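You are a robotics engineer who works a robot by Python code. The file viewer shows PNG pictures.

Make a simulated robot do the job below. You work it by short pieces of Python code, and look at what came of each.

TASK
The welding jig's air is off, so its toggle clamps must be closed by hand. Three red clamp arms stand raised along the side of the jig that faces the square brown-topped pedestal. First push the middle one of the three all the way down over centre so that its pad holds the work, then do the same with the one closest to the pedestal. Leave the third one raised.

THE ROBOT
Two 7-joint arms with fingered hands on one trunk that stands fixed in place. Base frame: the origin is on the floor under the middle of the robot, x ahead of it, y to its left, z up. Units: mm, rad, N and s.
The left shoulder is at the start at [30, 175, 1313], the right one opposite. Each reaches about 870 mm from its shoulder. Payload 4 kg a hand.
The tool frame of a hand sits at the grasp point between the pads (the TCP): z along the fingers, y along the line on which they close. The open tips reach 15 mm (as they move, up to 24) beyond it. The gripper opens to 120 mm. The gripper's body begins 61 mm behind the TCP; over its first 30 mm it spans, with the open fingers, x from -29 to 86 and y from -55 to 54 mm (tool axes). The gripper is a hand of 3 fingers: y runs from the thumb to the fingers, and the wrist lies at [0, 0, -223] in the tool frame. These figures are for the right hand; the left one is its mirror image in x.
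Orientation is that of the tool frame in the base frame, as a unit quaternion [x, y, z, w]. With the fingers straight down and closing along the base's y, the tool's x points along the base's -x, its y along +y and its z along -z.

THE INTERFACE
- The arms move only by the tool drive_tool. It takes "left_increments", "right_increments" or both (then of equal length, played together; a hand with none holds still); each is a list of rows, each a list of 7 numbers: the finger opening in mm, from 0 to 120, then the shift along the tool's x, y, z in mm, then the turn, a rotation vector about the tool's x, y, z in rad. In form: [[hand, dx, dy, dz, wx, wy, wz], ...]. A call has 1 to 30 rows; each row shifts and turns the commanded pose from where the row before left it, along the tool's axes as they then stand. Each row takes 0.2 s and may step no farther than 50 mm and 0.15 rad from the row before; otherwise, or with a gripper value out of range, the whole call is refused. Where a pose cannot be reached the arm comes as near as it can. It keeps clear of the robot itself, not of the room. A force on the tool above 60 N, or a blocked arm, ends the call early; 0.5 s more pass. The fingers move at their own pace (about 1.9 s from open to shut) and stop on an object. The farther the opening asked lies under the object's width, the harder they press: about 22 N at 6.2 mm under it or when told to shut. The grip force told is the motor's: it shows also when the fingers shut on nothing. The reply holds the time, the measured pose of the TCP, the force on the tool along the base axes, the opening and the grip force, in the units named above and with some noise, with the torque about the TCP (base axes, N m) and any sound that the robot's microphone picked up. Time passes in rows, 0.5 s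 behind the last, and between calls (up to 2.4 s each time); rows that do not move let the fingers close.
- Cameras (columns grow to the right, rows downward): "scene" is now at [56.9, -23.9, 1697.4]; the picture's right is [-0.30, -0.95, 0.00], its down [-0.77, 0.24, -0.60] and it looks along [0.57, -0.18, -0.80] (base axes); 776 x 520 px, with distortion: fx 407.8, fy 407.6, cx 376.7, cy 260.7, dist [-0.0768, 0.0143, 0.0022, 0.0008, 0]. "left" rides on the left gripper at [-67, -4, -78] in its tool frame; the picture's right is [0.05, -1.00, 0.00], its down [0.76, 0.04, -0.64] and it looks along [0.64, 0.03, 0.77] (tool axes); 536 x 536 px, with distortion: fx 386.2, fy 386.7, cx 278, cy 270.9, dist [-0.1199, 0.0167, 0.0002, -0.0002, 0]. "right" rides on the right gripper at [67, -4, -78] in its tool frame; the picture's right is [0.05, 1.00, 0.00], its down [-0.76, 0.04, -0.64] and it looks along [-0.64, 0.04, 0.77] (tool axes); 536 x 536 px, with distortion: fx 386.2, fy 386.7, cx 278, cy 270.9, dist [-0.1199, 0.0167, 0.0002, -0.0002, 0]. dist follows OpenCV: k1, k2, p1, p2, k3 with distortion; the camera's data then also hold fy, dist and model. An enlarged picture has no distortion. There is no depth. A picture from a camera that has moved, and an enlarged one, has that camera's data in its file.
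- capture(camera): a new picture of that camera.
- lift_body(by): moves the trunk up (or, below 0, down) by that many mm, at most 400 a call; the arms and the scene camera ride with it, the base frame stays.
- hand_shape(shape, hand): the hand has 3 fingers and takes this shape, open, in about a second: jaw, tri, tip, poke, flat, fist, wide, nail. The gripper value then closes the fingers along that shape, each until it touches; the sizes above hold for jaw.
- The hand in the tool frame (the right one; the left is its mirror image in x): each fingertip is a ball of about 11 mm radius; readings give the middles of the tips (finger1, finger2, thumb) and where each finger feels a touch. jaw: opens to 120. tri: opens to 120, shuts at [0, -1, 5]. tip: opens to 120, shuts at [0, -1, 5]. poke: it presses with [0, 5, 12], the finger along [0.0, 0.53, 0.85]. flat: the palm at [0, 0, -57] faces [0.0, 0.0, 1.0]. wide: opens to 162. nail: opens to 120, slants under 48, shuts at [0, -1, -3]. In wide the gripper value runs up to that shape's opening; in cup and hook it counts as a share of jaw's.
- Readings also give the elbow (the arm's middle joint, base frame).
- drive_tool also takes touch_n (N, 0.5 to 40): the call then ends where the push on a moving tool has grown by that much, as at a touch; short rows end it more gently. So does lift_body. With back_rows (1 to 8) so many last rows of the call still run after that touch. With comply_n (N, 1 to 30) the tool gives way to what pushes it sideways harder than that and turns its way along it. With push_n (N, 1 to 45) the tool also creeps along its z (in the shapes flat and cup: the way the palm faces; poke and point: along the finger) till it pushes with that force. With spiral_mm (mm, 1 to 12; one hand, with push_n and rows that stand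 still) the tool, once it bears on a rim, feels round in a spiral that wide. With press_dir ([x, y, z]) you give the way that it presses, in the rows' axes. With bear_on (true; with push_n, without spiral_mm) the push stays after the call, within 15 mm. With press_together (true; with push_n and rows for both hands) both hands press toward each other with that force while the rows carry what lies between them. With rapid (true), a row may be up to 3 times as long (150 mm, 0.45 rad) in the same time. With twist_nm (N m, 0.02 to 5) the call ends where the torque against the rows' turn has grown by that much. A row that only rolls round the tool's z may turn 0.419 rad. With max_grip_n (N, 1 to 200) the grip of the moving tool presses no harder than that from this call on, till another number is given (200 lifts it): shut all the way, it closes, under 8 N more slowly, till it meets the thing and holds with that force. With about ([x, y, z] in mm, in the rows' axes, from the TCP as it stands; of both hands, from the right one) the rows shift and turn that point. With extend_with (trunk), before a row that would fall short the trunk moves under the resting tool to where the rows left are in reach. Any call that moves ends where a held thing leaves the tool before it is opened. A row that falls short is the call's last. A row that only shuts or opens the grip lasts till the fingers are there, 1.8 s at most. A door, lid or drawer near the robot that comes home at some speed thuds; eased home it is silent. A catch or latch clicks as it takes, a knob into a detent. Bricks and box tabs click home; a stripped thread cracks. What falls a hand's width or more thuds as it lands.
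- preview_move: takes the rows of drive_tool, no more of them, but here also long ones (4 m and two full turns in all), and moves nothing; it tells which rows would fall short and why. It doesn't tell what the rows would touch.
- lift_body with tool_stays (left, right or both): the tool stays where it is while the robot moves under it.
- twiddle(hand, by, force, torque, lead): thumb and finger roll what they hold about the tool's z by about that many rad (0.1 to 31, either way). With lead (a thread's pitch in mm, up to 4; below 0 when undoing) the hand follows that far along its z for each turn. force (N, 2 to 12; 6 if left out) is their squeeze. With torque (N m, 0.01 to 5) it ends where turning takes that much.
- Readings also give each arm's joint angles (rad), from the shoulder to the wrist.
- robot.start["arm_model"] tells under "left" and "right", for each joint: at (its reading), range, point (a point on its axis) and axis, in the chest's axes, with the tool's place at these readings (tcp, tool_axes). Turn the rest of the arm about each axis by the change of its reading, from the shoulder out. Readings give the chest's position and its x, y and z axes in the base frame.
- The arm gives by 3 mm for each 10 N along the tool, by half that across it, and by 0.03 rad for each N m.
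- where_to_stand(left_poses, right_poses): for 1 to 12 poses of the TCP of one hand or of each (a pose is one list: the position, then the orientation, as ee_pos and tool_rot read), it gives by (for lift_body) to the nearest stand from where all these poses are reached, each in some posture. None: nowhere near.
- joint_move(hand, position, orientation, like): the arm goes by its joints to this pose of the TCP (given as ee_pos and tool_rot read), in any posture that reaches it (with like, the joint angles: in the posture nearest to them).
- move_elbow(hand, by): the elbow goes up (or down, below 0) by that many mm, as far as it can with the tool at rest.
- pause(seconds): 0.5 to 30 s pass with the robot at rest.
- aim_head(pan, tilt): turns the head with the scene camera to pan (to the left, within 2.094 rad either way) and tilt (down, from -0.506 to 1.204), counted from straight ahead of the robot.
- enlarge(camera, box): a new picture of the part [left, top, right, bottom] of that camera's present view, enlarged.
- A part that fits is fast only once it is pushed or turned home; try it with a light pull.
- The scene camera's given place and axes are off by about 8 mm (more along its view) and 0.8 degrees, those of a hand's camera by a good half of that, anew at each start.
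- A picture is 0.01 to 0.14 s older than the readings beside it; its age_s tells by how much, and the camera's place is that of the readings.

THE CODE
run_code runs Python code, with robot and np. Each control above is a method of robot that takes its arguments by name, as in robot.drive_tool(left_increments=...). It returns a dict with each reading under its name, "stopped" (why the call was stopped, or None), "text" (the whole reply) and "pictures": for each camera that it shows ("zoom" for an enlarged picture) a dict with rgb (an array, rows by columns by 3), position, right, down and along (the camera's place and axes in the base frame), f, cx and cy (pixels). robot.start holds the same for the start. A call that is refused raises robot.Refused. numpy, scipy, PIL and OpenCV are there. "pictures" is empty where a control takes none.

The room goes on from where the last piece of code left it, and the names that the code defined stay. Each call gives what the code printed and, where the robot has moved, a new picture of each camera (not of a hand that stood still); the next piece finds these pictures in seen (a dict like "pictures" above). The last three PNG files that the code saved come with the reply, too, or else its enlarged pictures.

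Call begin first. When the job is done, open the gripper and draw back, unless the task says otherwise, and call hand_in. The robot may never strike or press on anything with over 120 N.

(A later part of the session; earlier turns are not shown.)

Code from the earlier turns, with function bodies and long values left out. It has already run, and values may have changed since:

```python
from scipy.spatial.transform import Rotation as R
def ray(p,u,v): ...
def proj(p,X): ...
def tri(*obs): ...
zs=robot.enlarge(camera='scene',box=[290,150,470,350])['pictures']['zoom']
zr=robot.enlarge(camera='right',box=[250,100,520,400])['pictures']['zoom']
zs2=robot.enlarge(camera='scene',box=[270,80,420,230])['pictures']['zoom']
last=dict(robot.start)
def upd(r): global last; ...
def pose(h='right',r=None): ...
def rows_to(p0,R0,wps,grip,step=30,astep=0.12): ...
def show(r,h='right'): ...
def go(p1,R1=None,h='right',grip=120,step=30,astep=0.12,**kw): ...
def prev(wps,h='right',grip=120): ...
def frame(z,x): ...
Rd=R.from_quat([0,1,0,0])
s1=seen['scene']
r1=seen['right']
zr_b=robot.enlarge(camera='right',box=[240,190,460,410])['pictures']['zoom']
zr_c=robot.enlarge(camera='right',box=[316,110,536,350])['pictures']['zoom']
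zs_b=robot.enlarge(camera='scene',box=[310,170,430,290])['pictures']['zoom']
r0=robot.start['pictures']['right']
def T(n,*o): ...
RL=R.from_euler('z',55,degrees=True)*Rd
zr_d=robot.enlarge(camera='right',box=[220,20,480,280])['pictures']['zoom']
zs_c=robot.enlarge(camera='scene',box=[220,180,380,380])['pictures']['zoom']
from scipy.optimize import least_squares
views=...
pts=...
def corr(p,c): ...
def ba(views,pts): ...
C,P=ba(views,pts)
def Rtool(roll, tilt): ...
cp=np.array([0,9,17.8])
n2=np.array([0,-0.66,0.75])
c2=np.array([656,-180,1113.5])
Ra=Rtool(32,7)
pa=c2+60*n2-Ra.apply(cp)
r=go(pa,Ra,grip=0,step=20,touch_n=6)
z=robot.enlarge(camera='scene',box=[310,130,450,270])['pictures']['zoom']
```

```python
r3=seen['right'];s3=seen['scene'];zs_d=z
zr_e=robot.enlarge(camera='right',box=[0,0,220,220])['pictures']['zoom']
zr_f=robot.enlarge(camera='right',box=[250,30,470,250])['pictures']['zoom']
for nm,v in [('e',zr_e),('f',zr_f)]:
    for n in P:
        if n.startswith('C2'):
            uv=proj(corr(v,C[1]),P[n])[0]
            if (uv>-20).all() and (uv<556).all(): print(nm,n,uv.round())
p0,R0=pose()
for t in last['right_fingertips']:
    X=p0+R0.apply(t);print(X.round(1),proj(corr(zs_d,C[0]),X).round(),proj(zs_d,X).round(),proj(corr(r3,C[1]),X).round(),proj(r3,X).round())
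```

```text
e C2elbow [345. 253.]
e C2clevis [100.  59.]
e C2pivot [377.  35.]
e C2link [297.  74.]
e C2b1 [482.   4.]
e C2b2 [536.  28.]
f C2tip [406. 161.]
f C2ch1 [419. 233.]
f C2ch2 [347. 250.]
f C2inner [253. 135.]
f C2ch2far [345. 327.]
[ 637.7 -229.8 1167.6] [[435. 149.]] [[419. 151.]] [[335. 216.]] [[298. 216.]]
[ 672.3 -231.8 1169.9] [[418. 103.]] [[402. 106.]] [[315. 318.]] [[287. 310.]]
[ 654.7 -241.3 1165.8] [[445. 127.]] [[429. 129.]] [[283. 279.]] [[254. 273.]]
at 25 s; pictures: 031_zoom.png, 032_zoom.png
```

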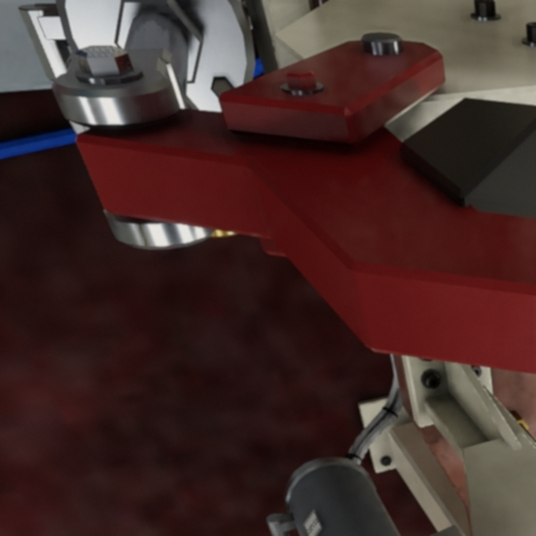

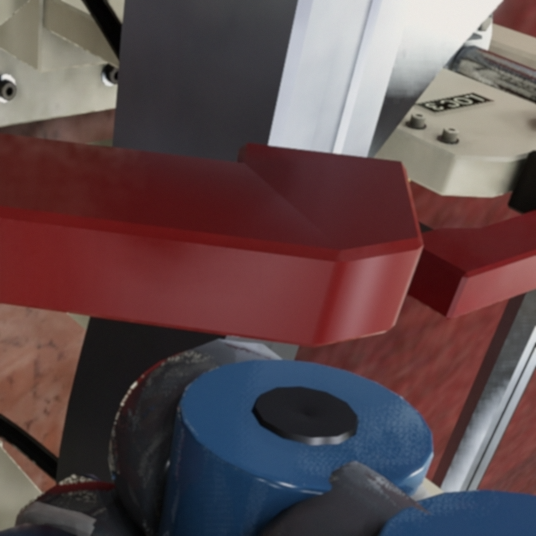

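```python
views.update(zr_e=(zr_e,1),zr_f=(zr_f,1))
for n,uv in dict(C2tip=(403,163),C2ch1=(420,240),C2ch2=(339,250),C2inner=(246,145),C2ch2far=(322,345)).items(): pts[n]['zr_f']=uv
for n,uv in dict(C2elbow=(358,265),C2clevis=(103,55),C2pivot=(382,38),C2link=(301,76)).items(): pts[n]['zr_e']=uv
C,P=ba(views,pts)
```

```text
[[ 0.2292 -5.37   13.0601 -0.0045 -0.0084 -0.0121]
 [-8.1031 -1.2284  8.3596  0.0011 -0.0014  0.0027]
 [ 0.      0.     -0.     -0.     -0.     -0.    ]]
C2tip [ 649.3 -122.2 1099.3] [0.6, 1.6, 0.4, 0.5, 0.7]
C2ch1 [ 648.6 -147.2 1126.5] [2.6, 5.0, 2.0, 2.3, 1.1]
C2ch2 [ 648.8 -163.3 1123.4] [1.7, 2.5, 6.6, 0.7, 1.6]
C2elbow [ 649.4 -243.4 1051.3] [4.0, 4.3, 0.9, 4.3, 2.5]
C2inner [ 648.9 -147.1 1078.7] [0.4, 2.0, 3.9, 1.3, 0.5]
C2clevis [ 634.8 -269.4  939.1] [1.3, 2.4, 1.3, 0.8]
C2pivot [ 635.7 -196.3  932.3] [0.9, 0.9, 1.0, 1.1]
C2link [ 636.1 -228.5  967.2] [1.8, 1.3, 0.5]
C2b1 [ 645.9 -122.9  832.3] [0.8, 0.4, 0.8]
C2b2 [ 645.6 -122.9  882.9] [0.2, 0.3]
C2ch2far [ 665.4 -163.6 1125.7] [1.8, 1.8, 10.9, 2.0, 1.2]
C3b1 [ 952.5 -122.4  892.5] [0.8, 1.0, 0.6, 0.7]
C3b2 [ 952.6 -122.1  942.1] [1.0, 0.3, 0.4, 1.2]
C3pivot [ 941.6 -166.2  991.3] [0.7, 0.2, 0.6]
C3clevis [ 939.5 -223.9  944.5] [1.4, 0.4, 1.3]
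C1b1 [ 487.6 -122.9  885.7] [0.4, 0.3]
C1b2 [ 487.3 -122.5  936.4] [0.4, 0.3]
C1pivot [ 478.1 -166.9  984.9] [1.0, 1.2, 0.4]
C1link [ 478.1 -216.6  988.6] [1.5, 1.2, 2.0]
C1chtop [ 489.7 -224.  1178.4] [1.1, 2.0, 0.3, 1.7]
C1chtopfar [ 506.2 -223.9 1180.5] [0.7, 1.6, 0.6, 0.6]
C1chback [ 490.  -235.4 1165.3] [0.4, 1.0, 1.1]
C1tip [ 490.7 -159.5 1174.6] [1.1, 1.6, 1.2]
C1tipfar [ 507.3 -159.5 1176.5] [2.7, 1.6, 0.9]
C1pad [ 490.8 -129.9 1165.2] [0.6, 1.3, 1.2]
railNR [ 442.5  -63.8 1002.9] [0.5, 0.5, 0.7]
railFR [ 756.1  -63.1 1003. ] [1.0, 0.5, 0.7]
railFL [ 753.4  -16.6 1005.7] [0.3, 0.3, 0.2]
pedFR [ 616.9 -509.5  676.1] [0.6, 0.8, 0.3]
pedFL [ 615.8 -316.2  681.4] [0.6, 1.1, 0.6]
pedNL [ 423.1 -316.1  675.2] [0.3, 0.7, 0.5]
at 25 s; pictures: none, as the robot has not moved
```

```python
cp=np.array([0,3,12.5])
c2=np.array([657.5,-181,1111])
r=go(c2+25*n2-Ra.apply(cp),Ra,grip=0,step=10,touch_n=4)
r=go(c2-6*n2-Ra.apply(cp),Ra,grip=0,step=3,touch_n=3)
print(r['text'])
p0,R0=pose();print('contact pt',p0+R0.apply(cp))
z=robot.enlarge(camera='scene',box=[310,130,450,270])['pictures']['zoom']
```

```text
t 28.9 stopped None | pos [655.7, -207.5, 1136.9] rot [0.019, 0.959, 0.276, 0.058] F [-0.3, -0.1, 0.2] T [0.01, -0.02, 0.0] grip 0.0 elbow [328.3, -300.1, 1402.9]
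t 31.9 stopped stopped in row 11 (right hand): the force on the tool changed by as much as was asked; the commanded pose now lies on the row's line, as far along as the tool got | pos [654.7, -189.7, 1120.5] rot [0.019, 0.959, 0.276, 0.058] F [0.9, -0.7, 1.2] T [0.04, -0.02, -0.01] grip 0.0 elbow [330.5, -294.4, 1398.9]
time: 31.9
left_ee_pos: [627.1, 278.7, 1309.6]
left_tool_rot: [-0.462, 0.887, 0.001, 0.0]
left_force: [-0.7, -0.8, 0.0]
left_wrist_torque: [0.02, 0.01, -0.01]
left_grip_width: 119.8
left_gripper_force: 0.0
left_shape: jaw
left_fingertips: [[-14.8, 70.4, 4.9], [15.1, 71.1, 5.0], [0.1, -72.3, 2.6]]
left_joint angles: [0.019, 1.122, -0.236, 0.143, -0.141, 1.841, 2.372]
left_elbow: [345.2, 225.7, 1415.8]
right_ee_pos: [654.7, -189.7, 1120.5]
right_tool_rot: [0.019, 0.959, 0.276, 0.058]
right_force: [0.9, -0.7, 1.2]
right_wrist_torque: [0.04, -0.02, -0.01]
right_grip_width: 0.0
right_gripper_force: 22.1
right_shape: jaw
right_fingertips: [[17.2, 4.6, 4.4], [-17.5, 4.0, 5.6], [0.8, -7.3, 2.3]]
right_joint angles: [0.3, 1.103, 0.225, 0.86, 0.033, 1.108, -1.773]
right_elbow: [330.5, -294.4, 1398.9]
right joints allow a turn about the tool's z of: [5.061, -1.396]
trunk travel left (down, up): [-376.0, 164.0]
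chest position: [0.7, 0.5, 1313.7]
chest axes: [[1.0, 0.0, -0.0004], [0.0, 1.0, 0.0001], [0.0004, -0.0001, 1.0]]
head pan, tilt: [-0.304, 0.932]
stopped in row 11 (right hand): the force on the tool changed by as much as was asked; the commanded pose now lies on the row's line, as far along as the tool got
contact pt [ 656.23556987 -180.56710845 1111.58471441]
at 33 s; pictures: scene, right, 035_zoom.png
```

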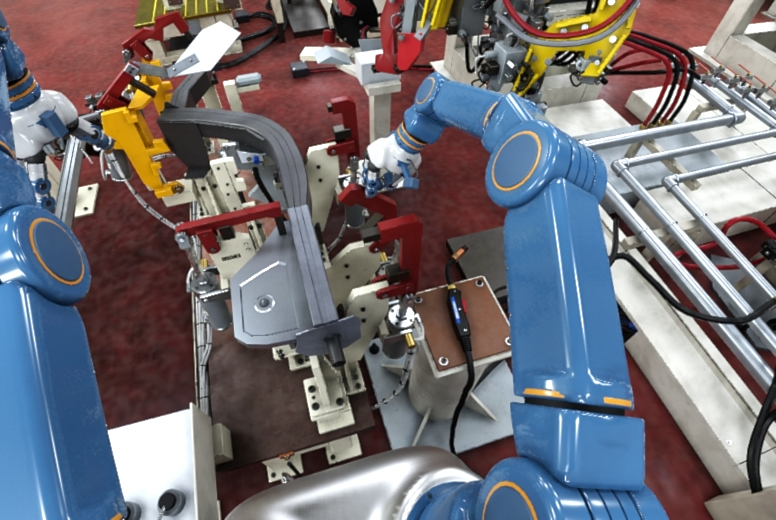

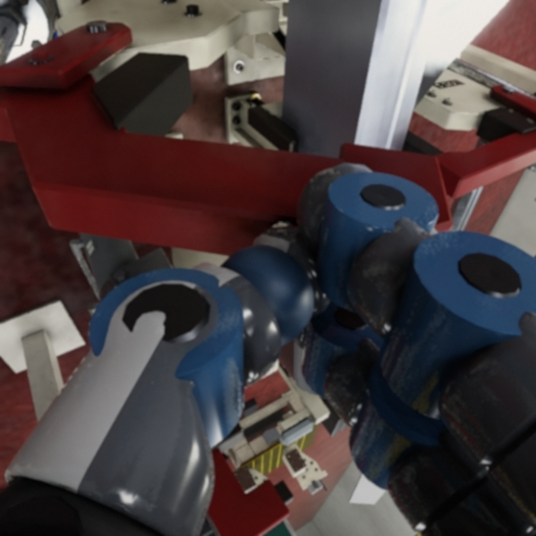

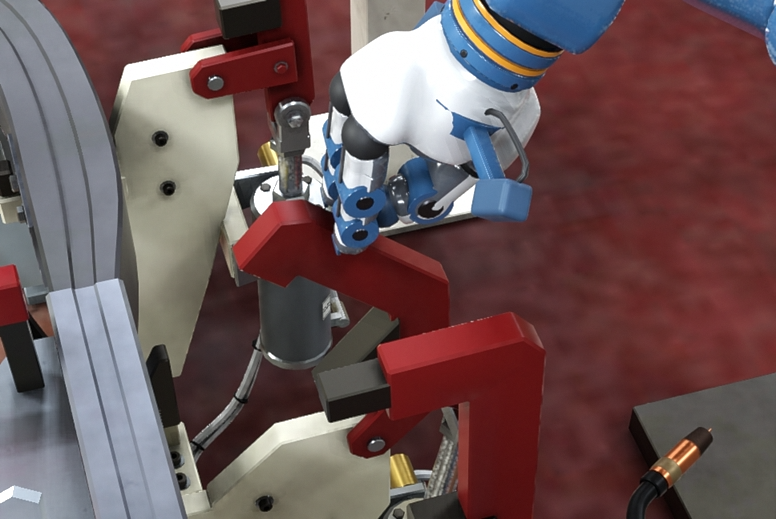

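```python
piv2=np.array([657.5,-196.3,932.3])
c20=np.array([657.5,-180.6,1111.6])
def arc2(th):
    c=piv2+R.from_euler('x',-th,degrees=True).apply(c20-piv2)
    Rt=Rtool(max(0,32-th*32/42),7)
    return c-Rt.apply(cp),Rt
cmd=[pose()[0],pose()[1]]
def follow(wps,grip=0,step=8,still=2,**kw):
    global cmd
    rows=rows_to(cmd[0],cmd[1],wps,grip,step,0.06)+[[grip,0,0,0,0,0,0]]*still
    r=upd(robot.drive_tool(right_increments=rows,**kw))
    cmd=list(wps[-1]) if not r['stopped'] else list(pose())
    show(r);print('    err',(pose()[0]-wps[-1][0]).round(1),r['right_fingertips'])
    return r
th=0
for t in [3,6,12,18]:
    r=follow([arc2(a) for a in np.arange(th+1.5,t+.01,1.5)]);th=t
    if r['stopped'] or np.linalg.norm(r['right_force'])>35: break
z=robot.enlarge(camera='scene',box=[280,140,420,280])['pictures']['zoom']
```

```text
t 35.4 stopped None | pos [657.3, -185.6, 1123.0] rot [0.016, 0.966, 0.251, 0.063] F [-1.0, -8.8, 5.8] T [-0.12, 0.0, -0.02] grip 0.0 elbow [332.5, -289.1, 1406.6]
   > right_touch: [-, [-9.9, 3.0, 12.3], [3.1, -5.1, 12.6]]
    err [ 1.3 -5.6  3.2] [[17.2, 4.6, 4.4], [-17.0, 2.9, 4.1], [-0.5, -6.4, 3.4]]
t 36.4 stopped None | pos [656.9, -180.2, 1124.0] rot [0.015, 0.971, 0.229, 0.064] F [-0.2, -14.7, 12.4] T [-0.3, 0.02, 0.04] grip 0.0 elbow [332.4, -282.2, 1415.4]
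   > right_touch: [-, [-10.4, 3.4, 13.6], [6.3, -9.4, 17.0]]
    err [ 0.9 -9.9  5.4] [[16.1, 5.2, 5.4], [-16.7, 1.7, 4.2], [0.2, -9.3, 3.9]]
t 37.7 stopped None | pos [656.4, -161.3, 1120.4] rot [0.011, 0.979, 0.195, 0.063] F [-0.5, -11.8, 13.6] T [-0.24, 0.09, 0.01] grip 0.0 elbow [331.8, -260.7, 1421.6]
   > right_touch: [-, [-9.5, 3.1, 14.5], [5.9, -9.1, 16.5]]
    err [  0.4 -10.1   5.7] [[16.1, 5.2, 5.4], [-16.4, 4.0, 3.8], [0.2, -9.3, 3.9]]
t 39.0 stopped None | pos [656.9, -141.5, 1117.5] rot [0.009, 0.986, 0.155, 0.065] F [1.1, -9.2, 13.1] T [-0.2, 0.0, 0.02] grip 0.0 elbow [337.1, -241.7, 1431.2]
   > right_touch: [-, [-9.3, 3.9, 13.0], [6.5, -8.6, 16.8]]
    err [ 0.9 -8.8  8.7] [[16.1, 5.2, 5.4], [-16.9, 3.0, 4.3], [0.2, -9.3, 3.9]]
at 39 s; pictures: scene, right, 041_zoom.png
```

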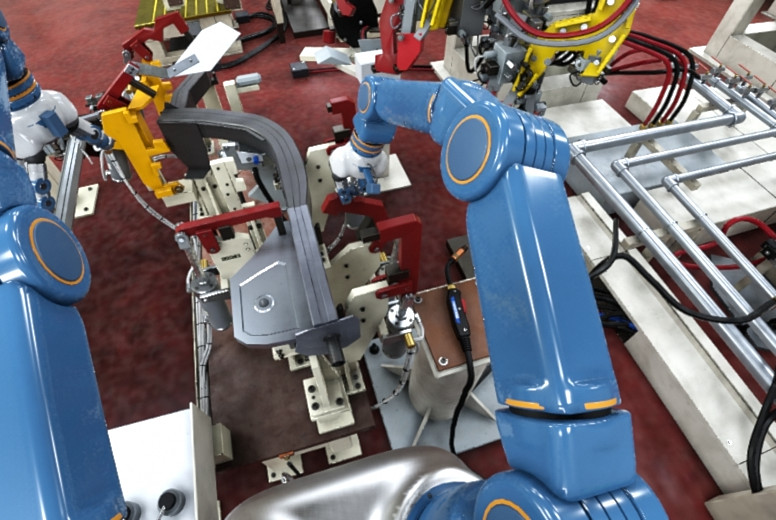

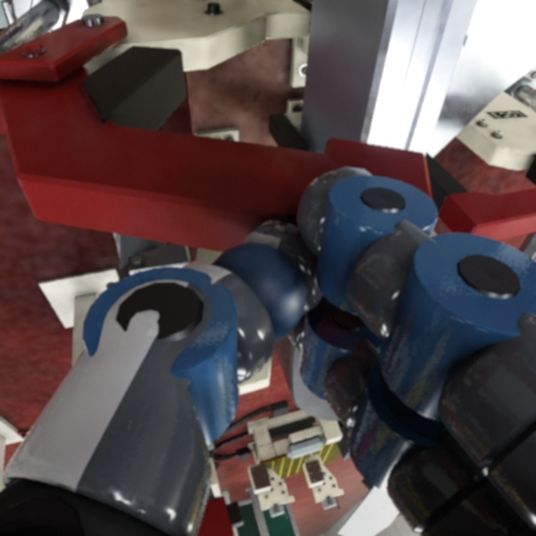

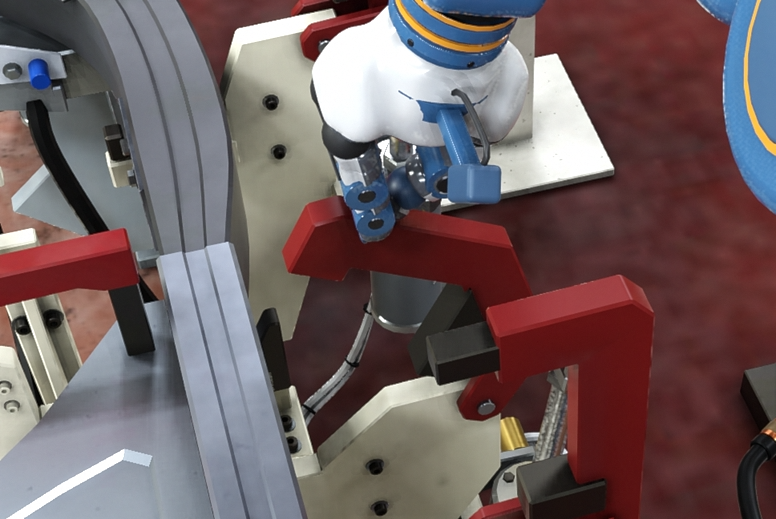

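```python
for t in [24,30,33,36,39,42]:
    r=follow([arc2(a) for a in np.arange(th+1.5,t+.01,1.5)]);th=t
    if r['stopped'] or np.linalg.norm(r['right_force'])>35: break
print(th)
z=robot.enlarge(camera='scene',box=[260,150,400,290])['pictures']['zoom']
```

```text
t 40.3 stopped None | pos [655.8, -121.0, 1109.1] rot [0.007, 0.991, 0.116, 0.067] F [0.4, -8.6, 13.0] T [-0.22, 0.07, 0.04] grip 0.0 elbow [340.2, -216.0, 1431.1]
   > right_touch: [-, -, [5.8, -7.7, 16.1]]
    err [-0.2 -6.1  8. ] [[15.7, 5.1, 5.8], [-17.1, 4.4, 5.2], [0.5, -8.3, 3.2]]
t 41.6 stopped None | pos [656.3, -103.2, 1100.2] rot [0.004, 0.995, 0.076, 0.065] F [0.7, -6.2, 13.2] T [-0.18, 0.06, 0.02] grip 0.0 elbow [342.0, -193.6, 1428.3]
   > right_touch: [-, -, [5.8, -6.6, 16.1]]
    err [ 0.3 -5.2  8.7] [[15.7, 5.1, 5.8], [-17.1, 4.4, 5.2], [0.5, -8.3, 3.2]]
t 42.5 stopped None | pos [655.9, -93.2, 1094.4] rot [0.002, 0.996, 0.057, 0.066] F [-0.2, -4.3, 12.9] T [-0.18, 0.07, 0.02] grip 0.0 elbow [345.1, -178.6, 1425.6]
   > right_touch: [-, -, [6.2, -6.3, 15.1]]
    err [-0.1 -3.3  8.3] [[15.7, 5.1, 5.8], [-17.1, 4.4, 5.2], [-0.5, -6.3, 2.3]]
t 43.7 stopped None | pos [655.5, -85.4, 1088.2] rot [0.003, 0.997, 0.037, 0.068] F [-0.4, -3.2, 15.0] T [-0.15, 0.07, 0.01] grip 0.0 elbow [347.3, -166.0, 1423.0]
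   > right_touch: [-, -, [6.7, -5.7, 14.9]]
    err [-0.5 -3.2  7.9] [[15.7, 5.1, 5.8], [-17.1, 4.4, 5.2], [-0.5, -6.3, 2.3]]
t 44.9 stopped None | pos [656.6, -78.1, 1082.0] rot [0.0, 0.998, 0.019, 0.067] F [1.1, -2.5, 13.4] T [-0.11, 0.03, 0.0] grip 0.0 elbow [349.6, -153.5, 1417.9]
   > right_touch: [-, -, [6.1, -4.7, 15.4]]
    err [ 0.6 -3.3  8. ] [[15.7, 5.1, 5.8], [-17.1, 4.4, 5.2], [0.2, -7.3, 2.7]]
t 46.0 stopped None | pos [657.2, -71.0, 1074.9] rot [-0.002, 0.998, 0.0, 0.067] F [2.5, -0.8, 12.4] T [-0.06, 0.05, 0.01] grip 0.0 elbow [348.3, -141.1, 1408.5]
   > right_touch: [-, -, [5.2, -5.5, 15.1]]
    err [ 1.2 -3.3  7.5] [[15.7, 5.1, 5.8], [-16.9, 4.6, 4.5], [0.2, -7.3, 2.7]]
42
at 47 s; pictures: scene, right, 049_zoom.png
```

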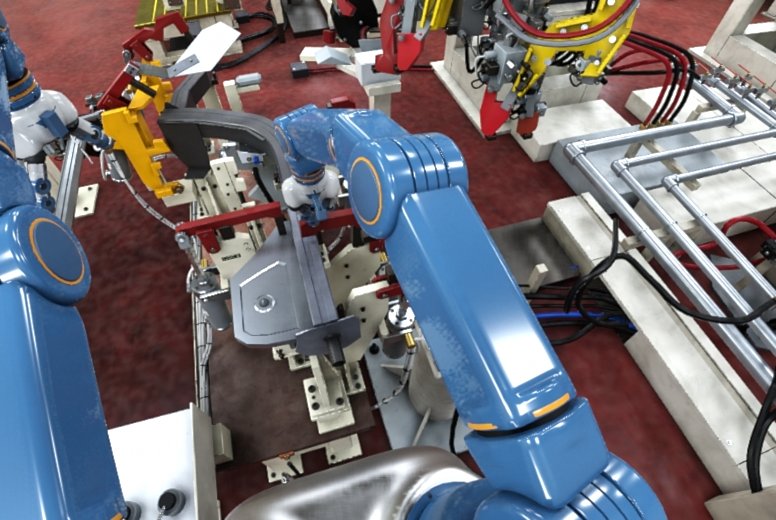

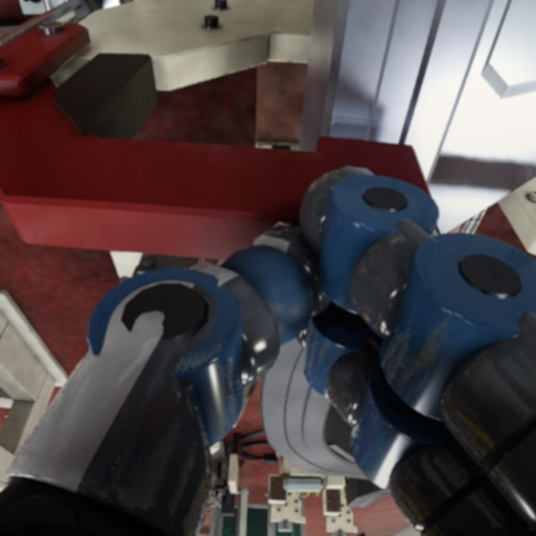

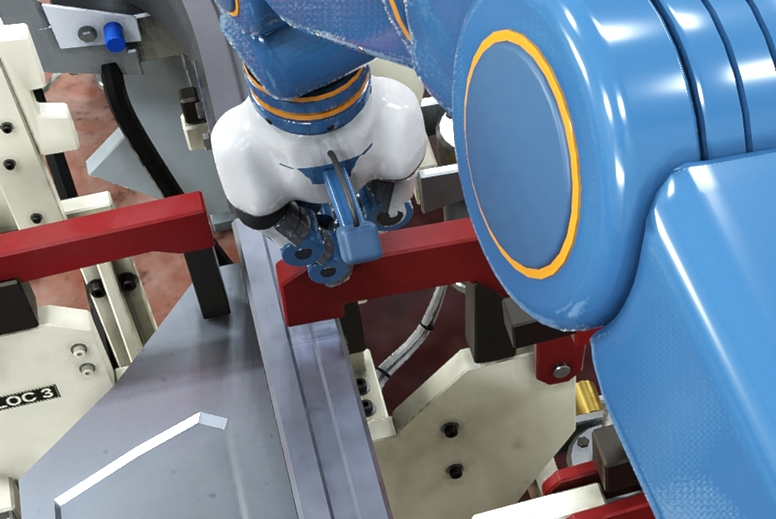

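```python
for t in np.arange(43.5,54.1,1.5):
    r=follow([arc2(t)],still=3);th=t
    if r['stopped'] or np.linalg.norm(r['right_force'])>36 or 'click' in r['text'].lower(): break
print(th);print(r['text'])
z=robot.enlarge(camera='scene',box=[260,150,400,290])['pictures']['zoom']
```

```text
t 49.5 stopped None | pos [656.1, -65.7, 1071.2] rot [-0.002, 0.998, 0.0, 0.066] F [-0.2, -1.6, 13.7] T [-0.08, 0.1, 0.03] grip 0.0 elbow [349.7, -140.7, 1405.3]
   > right_touch: [-, -, [6.3, -4.4, 13.7]]
    err [ 0.1 -1.2  7.2] [[15.7, 5.1, 5.8], [-16.9, 4.6, 4.5], [-0.1, -6.1, 1.0]]
t 50.6 stopped None | pos [657.1, -61.8, 1068.7] rot [-0.002, 0.998, 0.0, 0.066] F [-0.3, -1.4, 13.3] T [-0.11, 0.05, 0.01] grip 0.0 elbow [349.1, -136.2, 1400.7]
   > right_touch: [-, -, [5.5, -4.4, 14.3]]
    err [ 1.1 -0.4  8.3] [[15.7, 5.1, 5.8], [-16.9, 4.6, 4.5], [-0.1, -6.1, 1.0]]
t 51.7 stopped None | pos [656.6, -61.4, 1066.0] rot [-0.001, 0.998, -0.001, 0.066] F [-0.7, -3.7, 16.6] T [-0.14, 0.06, 0.03] grip 0.0 elbow [352.5, -138.3, 1398.2]
   > right_touch: [-, -, [6.3, -5.4, 15.3]]
    err [ 0.6 -3.   9.3] [[15.7, 5.1, 5.8], [-16.9, 4.6, 4.5], [-0.1, -6.1, 1.0]]
t 52.8 stopped None | pos [656.0, -59.3, 1066.5] rot [-0.001, 0.998, -0.003, 0.067] F [0.2, -7.8, 22.5] T [-0.25, 0.11, 0.06] grip 0.0 elbow [352.1, -133.0, 1401.7]
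   > right_touch: [-, -, [6.8, -5.7, 15.6]]
    err [ 0.  -3.8 13.5] [[15.7, 5.1, 5.8], [-16.9, 4.6, 4.5], [-0.4, -7.2, 2.4]]
t 53.9 stopped None | pos [656.0, -58.0, 1065.8] rot [-0.001, 0.998, -0.004, 0.068] F [-1.6, -8.8, 29.4] T [-0.35, 0.15, 0.08] grip 0.0 elbow [350.7, -129.3, 1397.7]
   > right_touch: [-, -, [6.4, -5.7, 14.5]]
    err [ 0.  -5.2 16.6] [[15.7, 5.1, 5.8], [-16.9, 4.6, 4.5], [-0.4, -7.2, 2.4]]
t 55.0 stopped None | pos [656.0, -55.7, 1066.0] rot [-0.002, 0.998, -0.006, 0.069] F [-1.1, -10.9, 33.7] T [-0.39, 0.18, 0.05] grip 0.0 elbow [348.6, -129.9, 1393.9]
   > right_touch: [-, -, [7.3, -4.6, 14.4]]
    err [ 0.  -5.6 20.7] [[15.7, 5.1, 5.8], [-16.9, 4.6, 4.5], [0.4, -5.6, 1.8]]
t 56.1 stopped None | pos [658.0, -55.1, 1064.3] rot [-0.001, 0.997, -0.007, 0.07] F [-2.2, -13.3, 41.0] T [-0.43, 0.19, 0.04] grip 0.0 elbow [353.6, -130.1, 1396.8]
   > right_touch: [-, -, [7.8, -3.8, 15.0]]
    err [ 2.  -7.6 22.9] [[15.7, 5.1, 5.8], [-16.7, 5.2, 6.8], [0.4, -5.6, 1.8]]
52.5
time: 56.1
left_ee_pos: [622.3, 276.6, 1311.9]
left_tool_rot: [-0.463, 0.886, 0.001, 0.003]
left_force: [-0.7, -0.3, -0.5]
left_mean force: [-0.15, -0.27, -0.06]
left_wrist_torque: [0.01, 0.02, -0.03]
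left_grip_width: 119.8
left_gripper_force: 0.0
left_shape: jaw
left_fingertips: [[-14.8, 70.4, 4.9], [15.1, 71.1, 5.0], [0.1, -72.3, 2.6]]
left_joint angles: [0.019, 1.122, -0.236, 0.143, -0.141, 1.841, 2.372]
left_elbow: [345.2, 225.7, 1415.8]
right_ee_pos: [658.0, -55.1, 1064.3]
right_tool_rot: [-0.001, 0.997, -0.007, 0.07]
right_force: [-2.2, -13.3, 41.0]
right_mean force: [-2.62, -13.57, 41.04]
right_wrist_torque: [-0.43, 0.19, 0.04]
right_grip_width: 0.0
right_gripper_force: 22.0
right_shape: jaw
right_fingertips: [[15.7, 5.1, 5.8], [-16.7, 5.2, 6.8], [0.4, -5.6, 1.8]]
right_touch: [-, -, [7.8, -3.8, 15.0]]
right_joint angles: [-0.23, 1.285, -0.141, 0.846, -0.3, 0.963, -1.236]
right_elbow: [353.6, -130.1, 1396.8]
right joints allow a turn about the tool's z of: [4.712, -1.92]
trunk travel left (down, up): [-376.0, 164.0]
chest position: [-3.9, -1.1, 1314.9]
chest axes: [[1.0, 0.0, 0.0035], [0.0, 1.0, 0.0013], [-0.0035, -0.0013, 1.0]]
head pan, tilt: [-0.304, 0.932]
at 57 s; pictures: scene, right, left, 058_zoom.png
```

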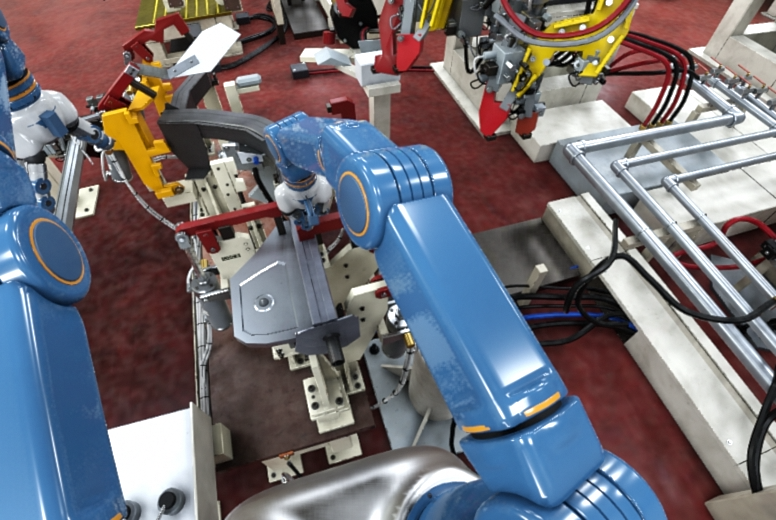

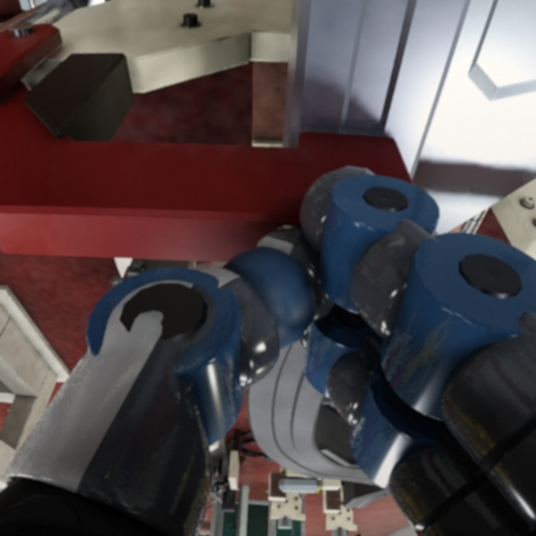

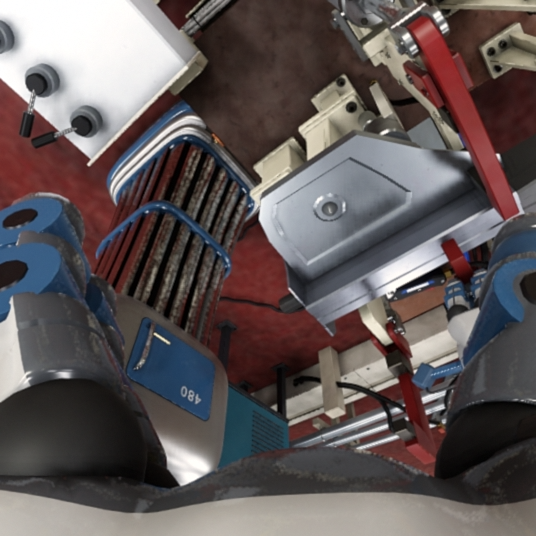

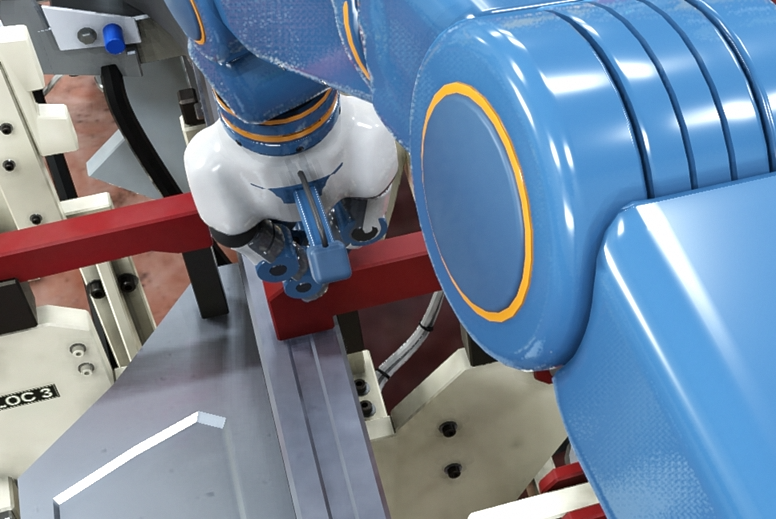

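```python
za=robot.enlarge(camera='left',box=[410,210,510,310])['pictures']['zoom']
zb=robot.enlarge(camera='right',box=[0,0,200,200])['pictures']['zoom']
zc=robot.enlarge(camera='right',box=[260,60,440,240])['pictures']['zoom']
```

```text
at 60 s; pictures: 060_zoom.png, 061_zoom.png, 062_zoom.png
```

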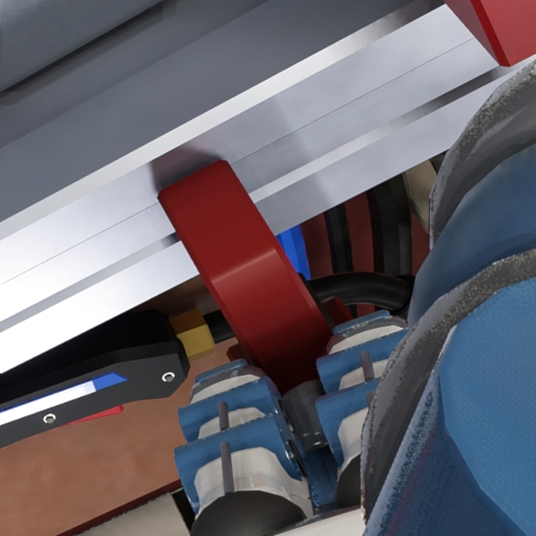

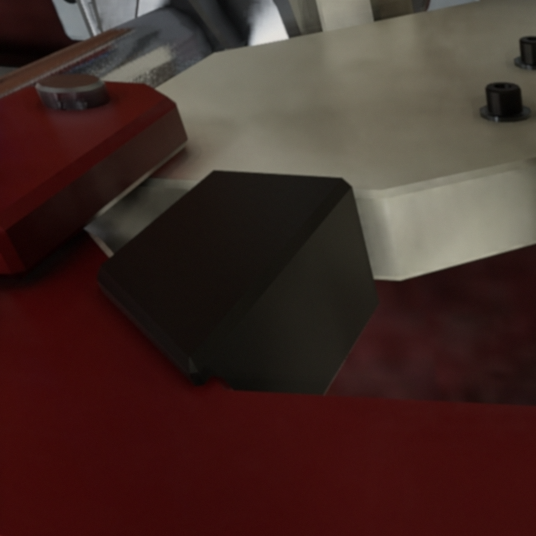

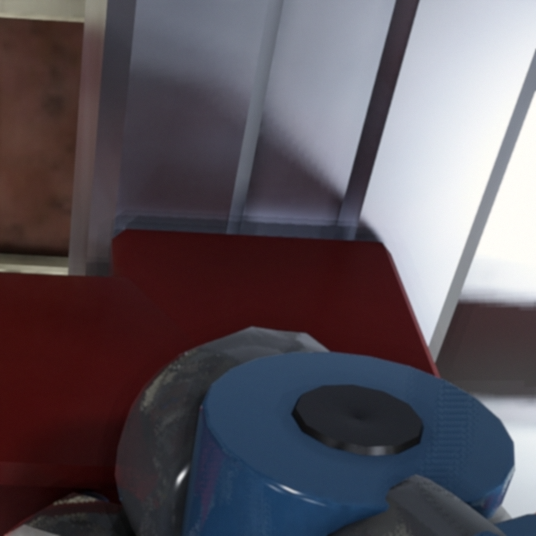

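```python
def onx(p,u,v,x):
    o,w=ray(p,u,v);return o+w*(x-o[0])/w[0]
def ang(X,X0,piv):
    a=np.degrees(np.arctan2(X0[2]-piv[2],X0[1]-piv[1])-np.arctan2(X[2]-piv[2],X[1]-piv[1]));return round(a,1),round(np.hypot(*(X-piv)[1:]),1),round(np.hypot(*(X0-piv)[1:]),1)
for n,uv in [('C2tip',(385,242)),('C2inner',(115,235))]:
    X=onx(corr(zc,C[1]),*uv,649);print(n,X.round(1),ang(X,P[n],piv2))
r=follow([(np.array([656,-64,1072.]),Rtool(0,7))],step=6,still=1)
r=follow([(np.array([656,-66,1105.]),Rtool(0,7))],step=10,still=2)
za2=robot.enlarge(camera='left',box=[410,210,510,310])['pictures']['zoom']
zc2=robot.enlarge(camera='right',box=[240,20,420,200])['pictures']['zoom']
z=robot.enlarge(camera='scene',box=[260,150,400,290])['pictures']['zoom']
```

```text
C2tip [ 649.   -25.3 1003.2] (np.float64(43.5), np.float64(185.1), np.float64(182.7))
C2inner [ 649.   -58.7 1005.4] (np.float64(43.4), np.float64(155.8), np.float64(154.4))
t 63.1 stopped None | pos [655.5, -63.3, 1071.8] rot [-0.001, 0.998, 0.0, 0.062] F [-0.6, -0.4, 0.1] T [0.01, -0.01, 0.0] grip 0.0 elbow [349.0, -141.0, 1409.8]
    err [-0.5  0.7 -0.2] [[15.7, 5.1, 5.8], [-16.7, 5.2, 6.8], [0.5, -6.4, 3.2]]
t 64.8 stopped None | pos [655.8, -66.4, 1105.0] rot [-0.001, 0.998, 0.0, 0.062] F [-0.3, 0.5, -0.5] T [-0.01, -0.04, 0.0] grip 0.0 elbow [346.6, -144.4, 1426.3]
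    err [-0.2 -0.4  0. ] [[15.7, 5.1, 5.8], [-16.7, 5.2, 6.8], [0.5, -6.4, 3.2]]
at 66 s; pictures: scene, right, left, 065_zoom.png, 066_zoom.png, 067_zoom.png
```

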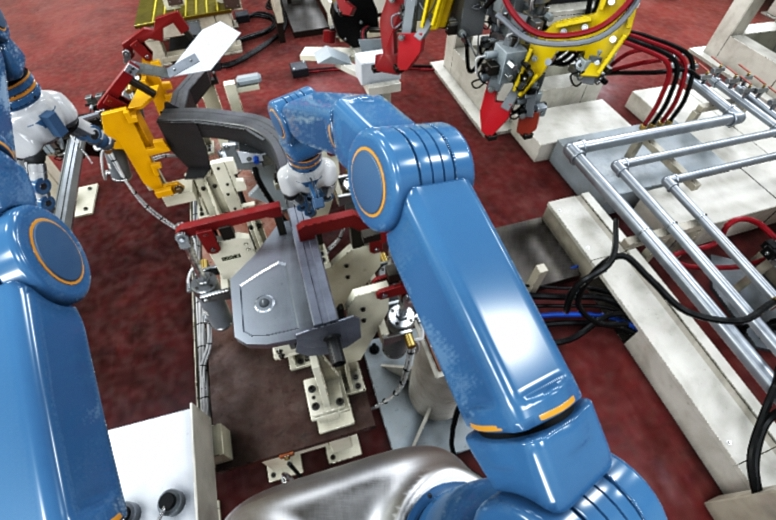

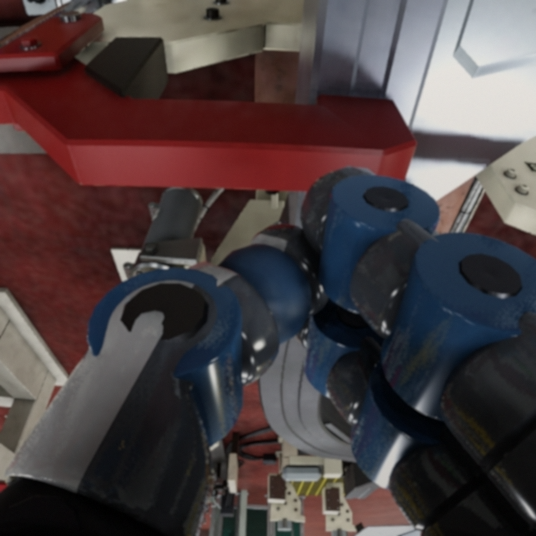

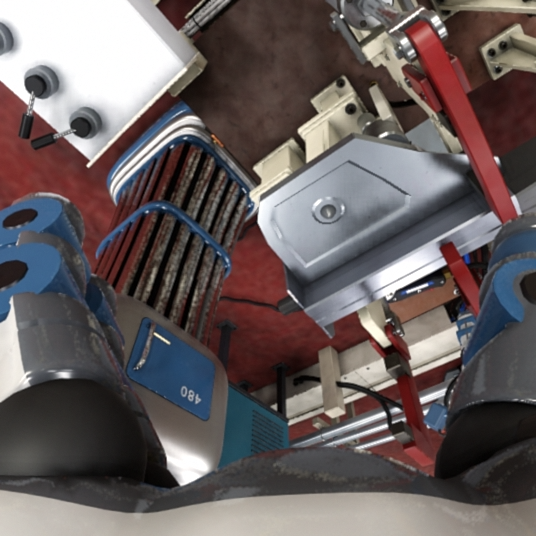

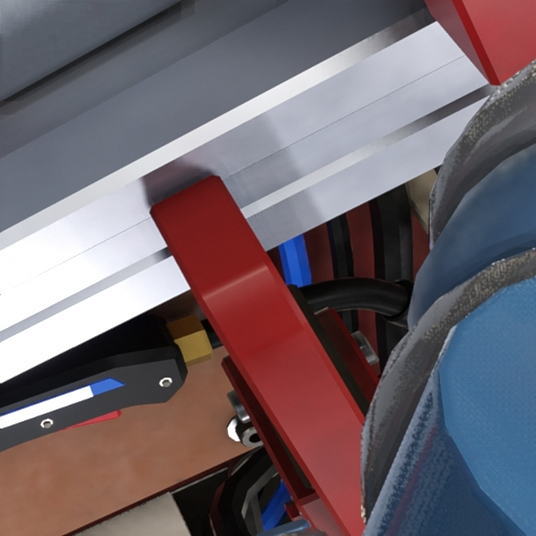

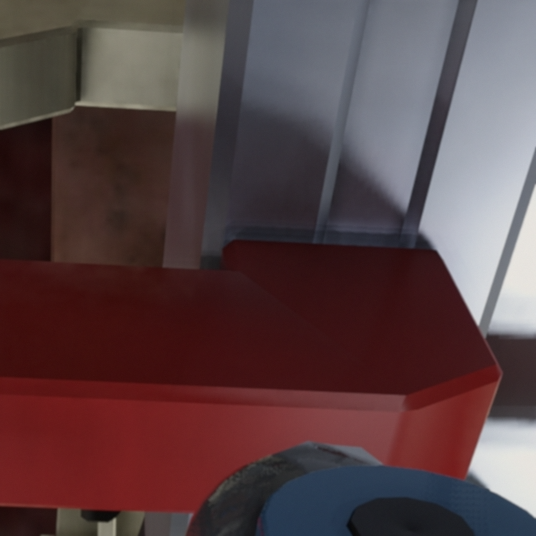

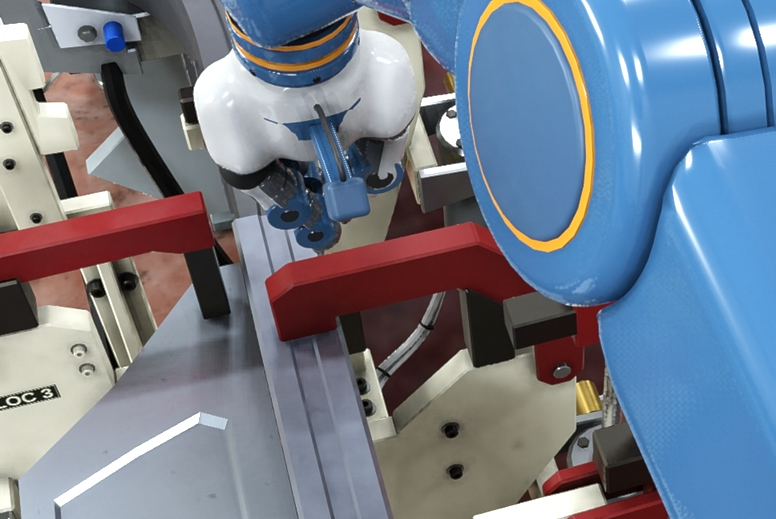

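```python
r=follow([(np.array([656,-52,1075.]),Rtool(0,7))],step=8,still=1)
for zc_ in [1068,1063,1057,1051,1046,1042,1038,1035]:
    r=follow([(np.array([656,-52+(1068-zc_)*0.1,zc_]),Rtool(0,7))],step=3,still=3)
    if r['stopped'] or np.linalg.norm(r['right_force'])>49: break
zc3=robot.enlarge(camera='right',box=[260,60,440,240])['pictures']['zoom']
za3=robot.enlarge(camera='left',box=[410,210,510,310])['pictures']['zoom']
r=follow([(np.array([656,-54,1072.]),Rtool(0,7))],step=6,still=1)
r=follow([(np.array([656,-66,1105.]),Rtool(0,7))],step=10,still=2)
za4=robot.enlarge(camera='left',box=[410,210,510,310])['pictures']['zoom']
```

```text
t 69.7 stopped None | pos [656.2, -52.8, 1074.7] rot [-0.001, 0.998, 0.0, 0.062] F [0.5, -0.6, 0.4] T [0.03, 0.0, 0.02] grip 0.0 elbow [347.7, -136.1, 1402.8]
    err [ 0.2 -0.8 -0.3] [[15.7, 5.1, 5.8], [-16.7, 5.2, 6.8], [0.5, -6.4, 3.2]]
t 71.3 stopped None | pos [655.7, -52.9, 1067.7] rot [-0.001, 0.998, 0.0, 0.062] F [1.0, -0.2, 0.2] T [0.0, 0.02, 0.01] grip 0.0 elbow [349.9, -133.9, 1401.4]
    err [-0.3 -0.9 -0.3] [[15.7, 5.1, 5.8], [-16.7, 5.2, 6.8], [0.5, -6.4, 3.2]]
t 72.7 stopped None | pos [655.9, -52.6, 1067.2] rot [-0.001, 0.998, -0.001, 0.062] F [-1.5, -1.5, 5.9] T [-0.06, 0.05, 0.03] grip 0.0 elbow [350.5, -134.6, 1400.3]
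   > right_touch: [-, -, [4.4, -5.1, 13.4]]
    err [-0.1 -1.1  4.2] [[15.7, 5.1, 5.8], [-16.7, 5.2, 6.8], [0.5, -6.4, 3.2]]
t 74.2 stopped None | pos [656.0, -52.9, 1066.8] rot [-0.002, 0.998, -0.002, 0.063] F [-1.4, -3.7, 15.5] T [-0.15, 0.1, 0.01] grip 0.0 elbow [349.2, -131.5, 1396.5]
   > right_touch: [-, -, [5.8, -4.9, 15.4]]
    err [ 0.  -2.   9.8] [[15.7, 5.1, 5.8], [-16.7, 5.2, 6.8], [-0.1, -6.6, 1.6]]
t 75.8 stopped None | pos [655.3, -54.8, 1066.3] rot [-0.001, 0.998, -0.003, 0.065] F [-4.3, -6.9, 24.3] T [-0.22, 0.19, 0.01] grip 0.0 elbow [350.8, -130.5, 1396.0]
   > right_touch: [-, -, [5.9, -4.0, 14.7]]
    err [-0.7 -4.5 15.3] [[15.7, 5.1, 5.8], [-16.7, 5.2, 6.8], [-0.1, -6.6, 1.6]]
t 77.2 stopped None | pos [655.3, -55.2, 1066.0] rot [-0.002, 0.998, -0.003, 0.067] F [-7.0, -9.5, 32.5] T [-0.27, 0.19, 0.01] grip 0.0 elbow [353.2, -131.5, 1397.3]
   > right_touch: [-, [-10.3, 6.1, 12.8], [5.9, -3.8, 13.0]]
    err [-0.7 -5.4 20. ] [[15.7, 5.1, 5.8], [-16.7, 5.2, 6.8], [0.4, -4.7, 1.3]]
t 78.3 stopped None | pos [655.9, -55.5, 1065.1] rot [-0.001, 0.998, -0.003, 0.069] F [-6.9, -8.7, 39.9] T [-0.23, 0.21, 0.01] grip 0.0 elbow [349.5, -131.5, 1392.4]
   > right_touch: [-, [-10.8, 6.3, 15.0], [5.6, -4.3, 14.5]]
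    err [-0.1 -6.1 23.1] [[15.7, 5.1, 5.8], [-16.7, 5.2, 6.8], [0.4, -4.7, 1.3]]
t 79.4 stopped None | pos [655.9, -55.6, 1065.0] rot [-0.001, 0.997, -0.003, 0.071] F [-8.6, -11.4, 46.7] T [-0.29, 0.23, 0.08] grip 0.0 elbow [353.7, -131.1, 1392.4]
   > right_touch: [-, [-10.5, 7.5, 15.6], [6.2, -3.9, 13.6]]
    err [-0.1 -6.6 27. ] [[15.7, 5.1, 5.8], [-16.7, 5.2, 6.8], [0.4, -4.7, 1.3]]
t 80.5 stopped None | pos [655.8, -55.3, 1064.9] rot [-0.001, 0.997, -0.004, 0.072] F [-7.8, -12.1, 51.3] T [-0.32, 0.19, 0.08] grip 0.0 elbow [353.7, -131.1, 1392.4]
   > right_touch: [-, [-9.7, 6.9, 14.9], [6.1, -2.8, 14.2]]
    err [-0.2 -6.6 29.9] [[15.7, 5.1, 5.8], [-16.7, 5.2, 6.8], [0.4, -4.7, 1.3]]
t 82.5 stopped None | pos [655.5, -53.8, 1071.5] rot [-0.001, 0.998, 0.001, 0.062] F [0.6, -1.0, -0.2] T [0.02, 0.0, -0.01] grip 0.0 elbow [349.2, -134.9, 1403.7]
    err [-0.5  0.2 -0.5] [[15.7, 5.1, 5.8], [-16.7, 5.2, 6.8], [-0.1, -6.7, 3.1]]
t 84.3 stopped None | pos [654.3, -66.3, 1102.3] rot [-0.001, 0.998, 0.001, 0.061] F [0.1, -0.4, -0.7] T [-0.02, -0.01, 0.0] grip 0.0 elbow [344.4, -142.4, 1426.6]
    err [-1.7 -0.3 -2.7] [[15.7, 5.1, 5.8], [-16.7, 5.2, 6.8], [-0.1, -6.7, 3.1]]
at 85 s; pictures: scene, 078_zoom.png, 079_zoom.png, 082_zoom.png
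```

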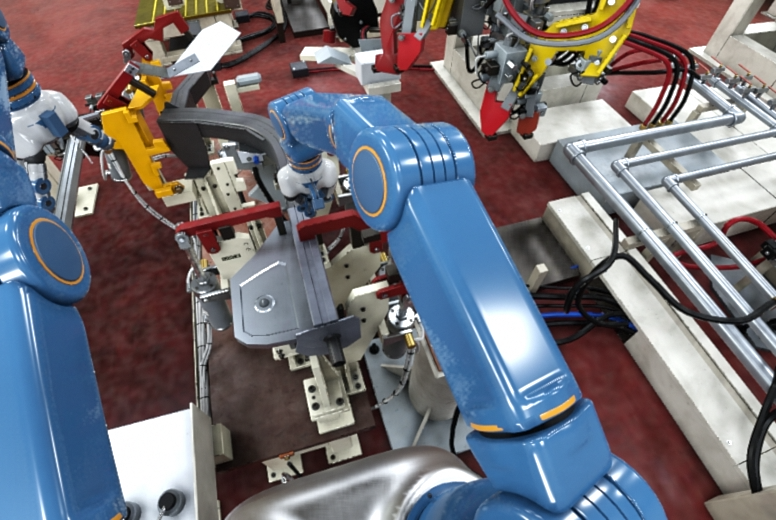

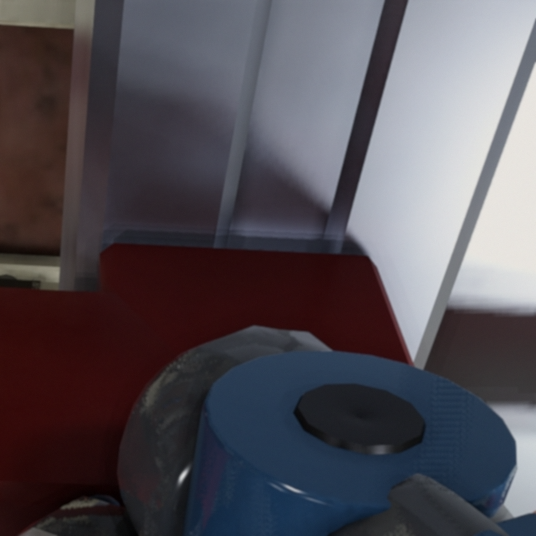

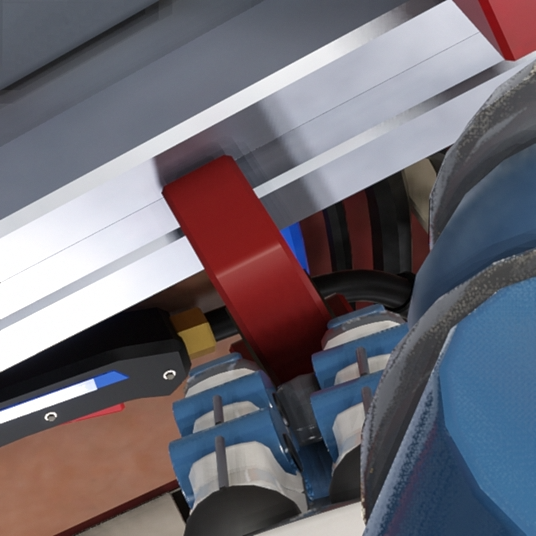

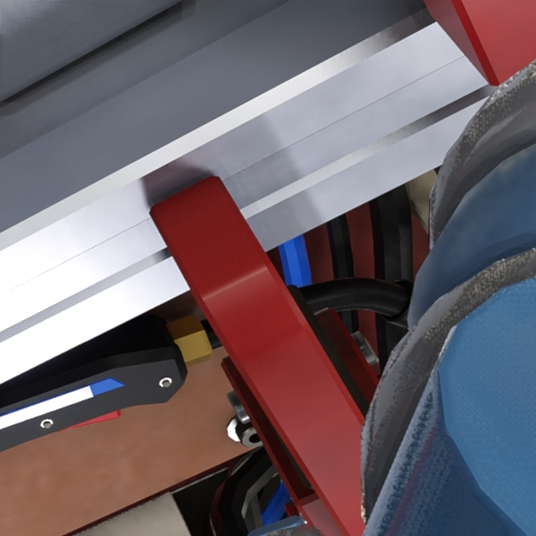

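```python
piv1=np.array([498.5,-166.9,985.0])
n1=np.array([0,-0.998,0.065])
c10=np.array([498.5,-238.5,1143.])
cp=np.array([0,-2,14.])
Rb=Rtool(76,0)
pb=c10+50*n1-Rb.apply(cp)
wps=[((645,-80,1170),Rtool(0,7)),((605,-130,1250),Rtool(10,7)),((530,-320,1250),Rtool(45,3)),((498.5,-330,1180),Rb),(pb,Rb)]
prev(wps,grip=0)
for w in wps[:-1]:
    r=go(w[0],w[1],grip=0,step=25)
    if r['stopped']: break
else:
    r=go(pb,Rb,grip=0,step=10,touch_n=5)
print(r['right_joint angles'])
z=robot.enlarge(camera='scene',box=[350,170,510,330])['pictures']['zoom']
```

```text
every row is in reach
right fingertips at the last pose, as now bent (base frame): [[484.0, -295.0, 1156.0], [517.0, -295.0, 1156.0], [500.0, -301.0, 1145.0]]
t 88.3 stopped None | pos [645.8, -80.0, 1171.6] rot [-0.001, 0.998, 0.001, 0.062] F [-0.7, -0.7, 0.5] T [-0.01, 0.0, -0.01] grip 0.0 elbow [328.3, -157.2, 1464.9]
t 90.0 stopped None | pos [608.0, -131.5, 1247.4] rot [0.003, 0.994, 0.085, 0.063] F [-0.6, 0.0, -0.3] T [0.0, 0.03, 0.0] grip 0.0 elbow [279.0, -222.1, 1532.1]
t 92.6 stopped None | pos [526.9, -318.2, 1253.0] rot [0.012, 0.923, 0.384, 0.025] F [0.3, -0.1, -0.5] T [0.04, 0.0, 0.01] grip 0.0 elbow [234.3, -370.6, 1492.8]
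t 94.4 stopped None | pos [497.4, -330.2, 1180.3] rot [0.002, 0.787, 0.616, -0.002] F [-0.3, -0.9, 0.4] T [-0.02, 0.01, -0.01] grip 0.0 elbow [248.4, -418.7, 1369.5]
t 96.9 stopped None | pos [497.6, -300.8, 1151.0] rot [-0.001, 0.789, 0.615, 0.0] F [0.9, -0.4, -0.2] T [0.0, 0.02, 0.02] grip 0.0 elbow [252.1, -417.0, 1367.6]
[0.791, 1.058, 0.284, 1.052, 0.529, 1.653, -2.267]
at 98 s; pictures: scene, right, 090_zoom.png
```

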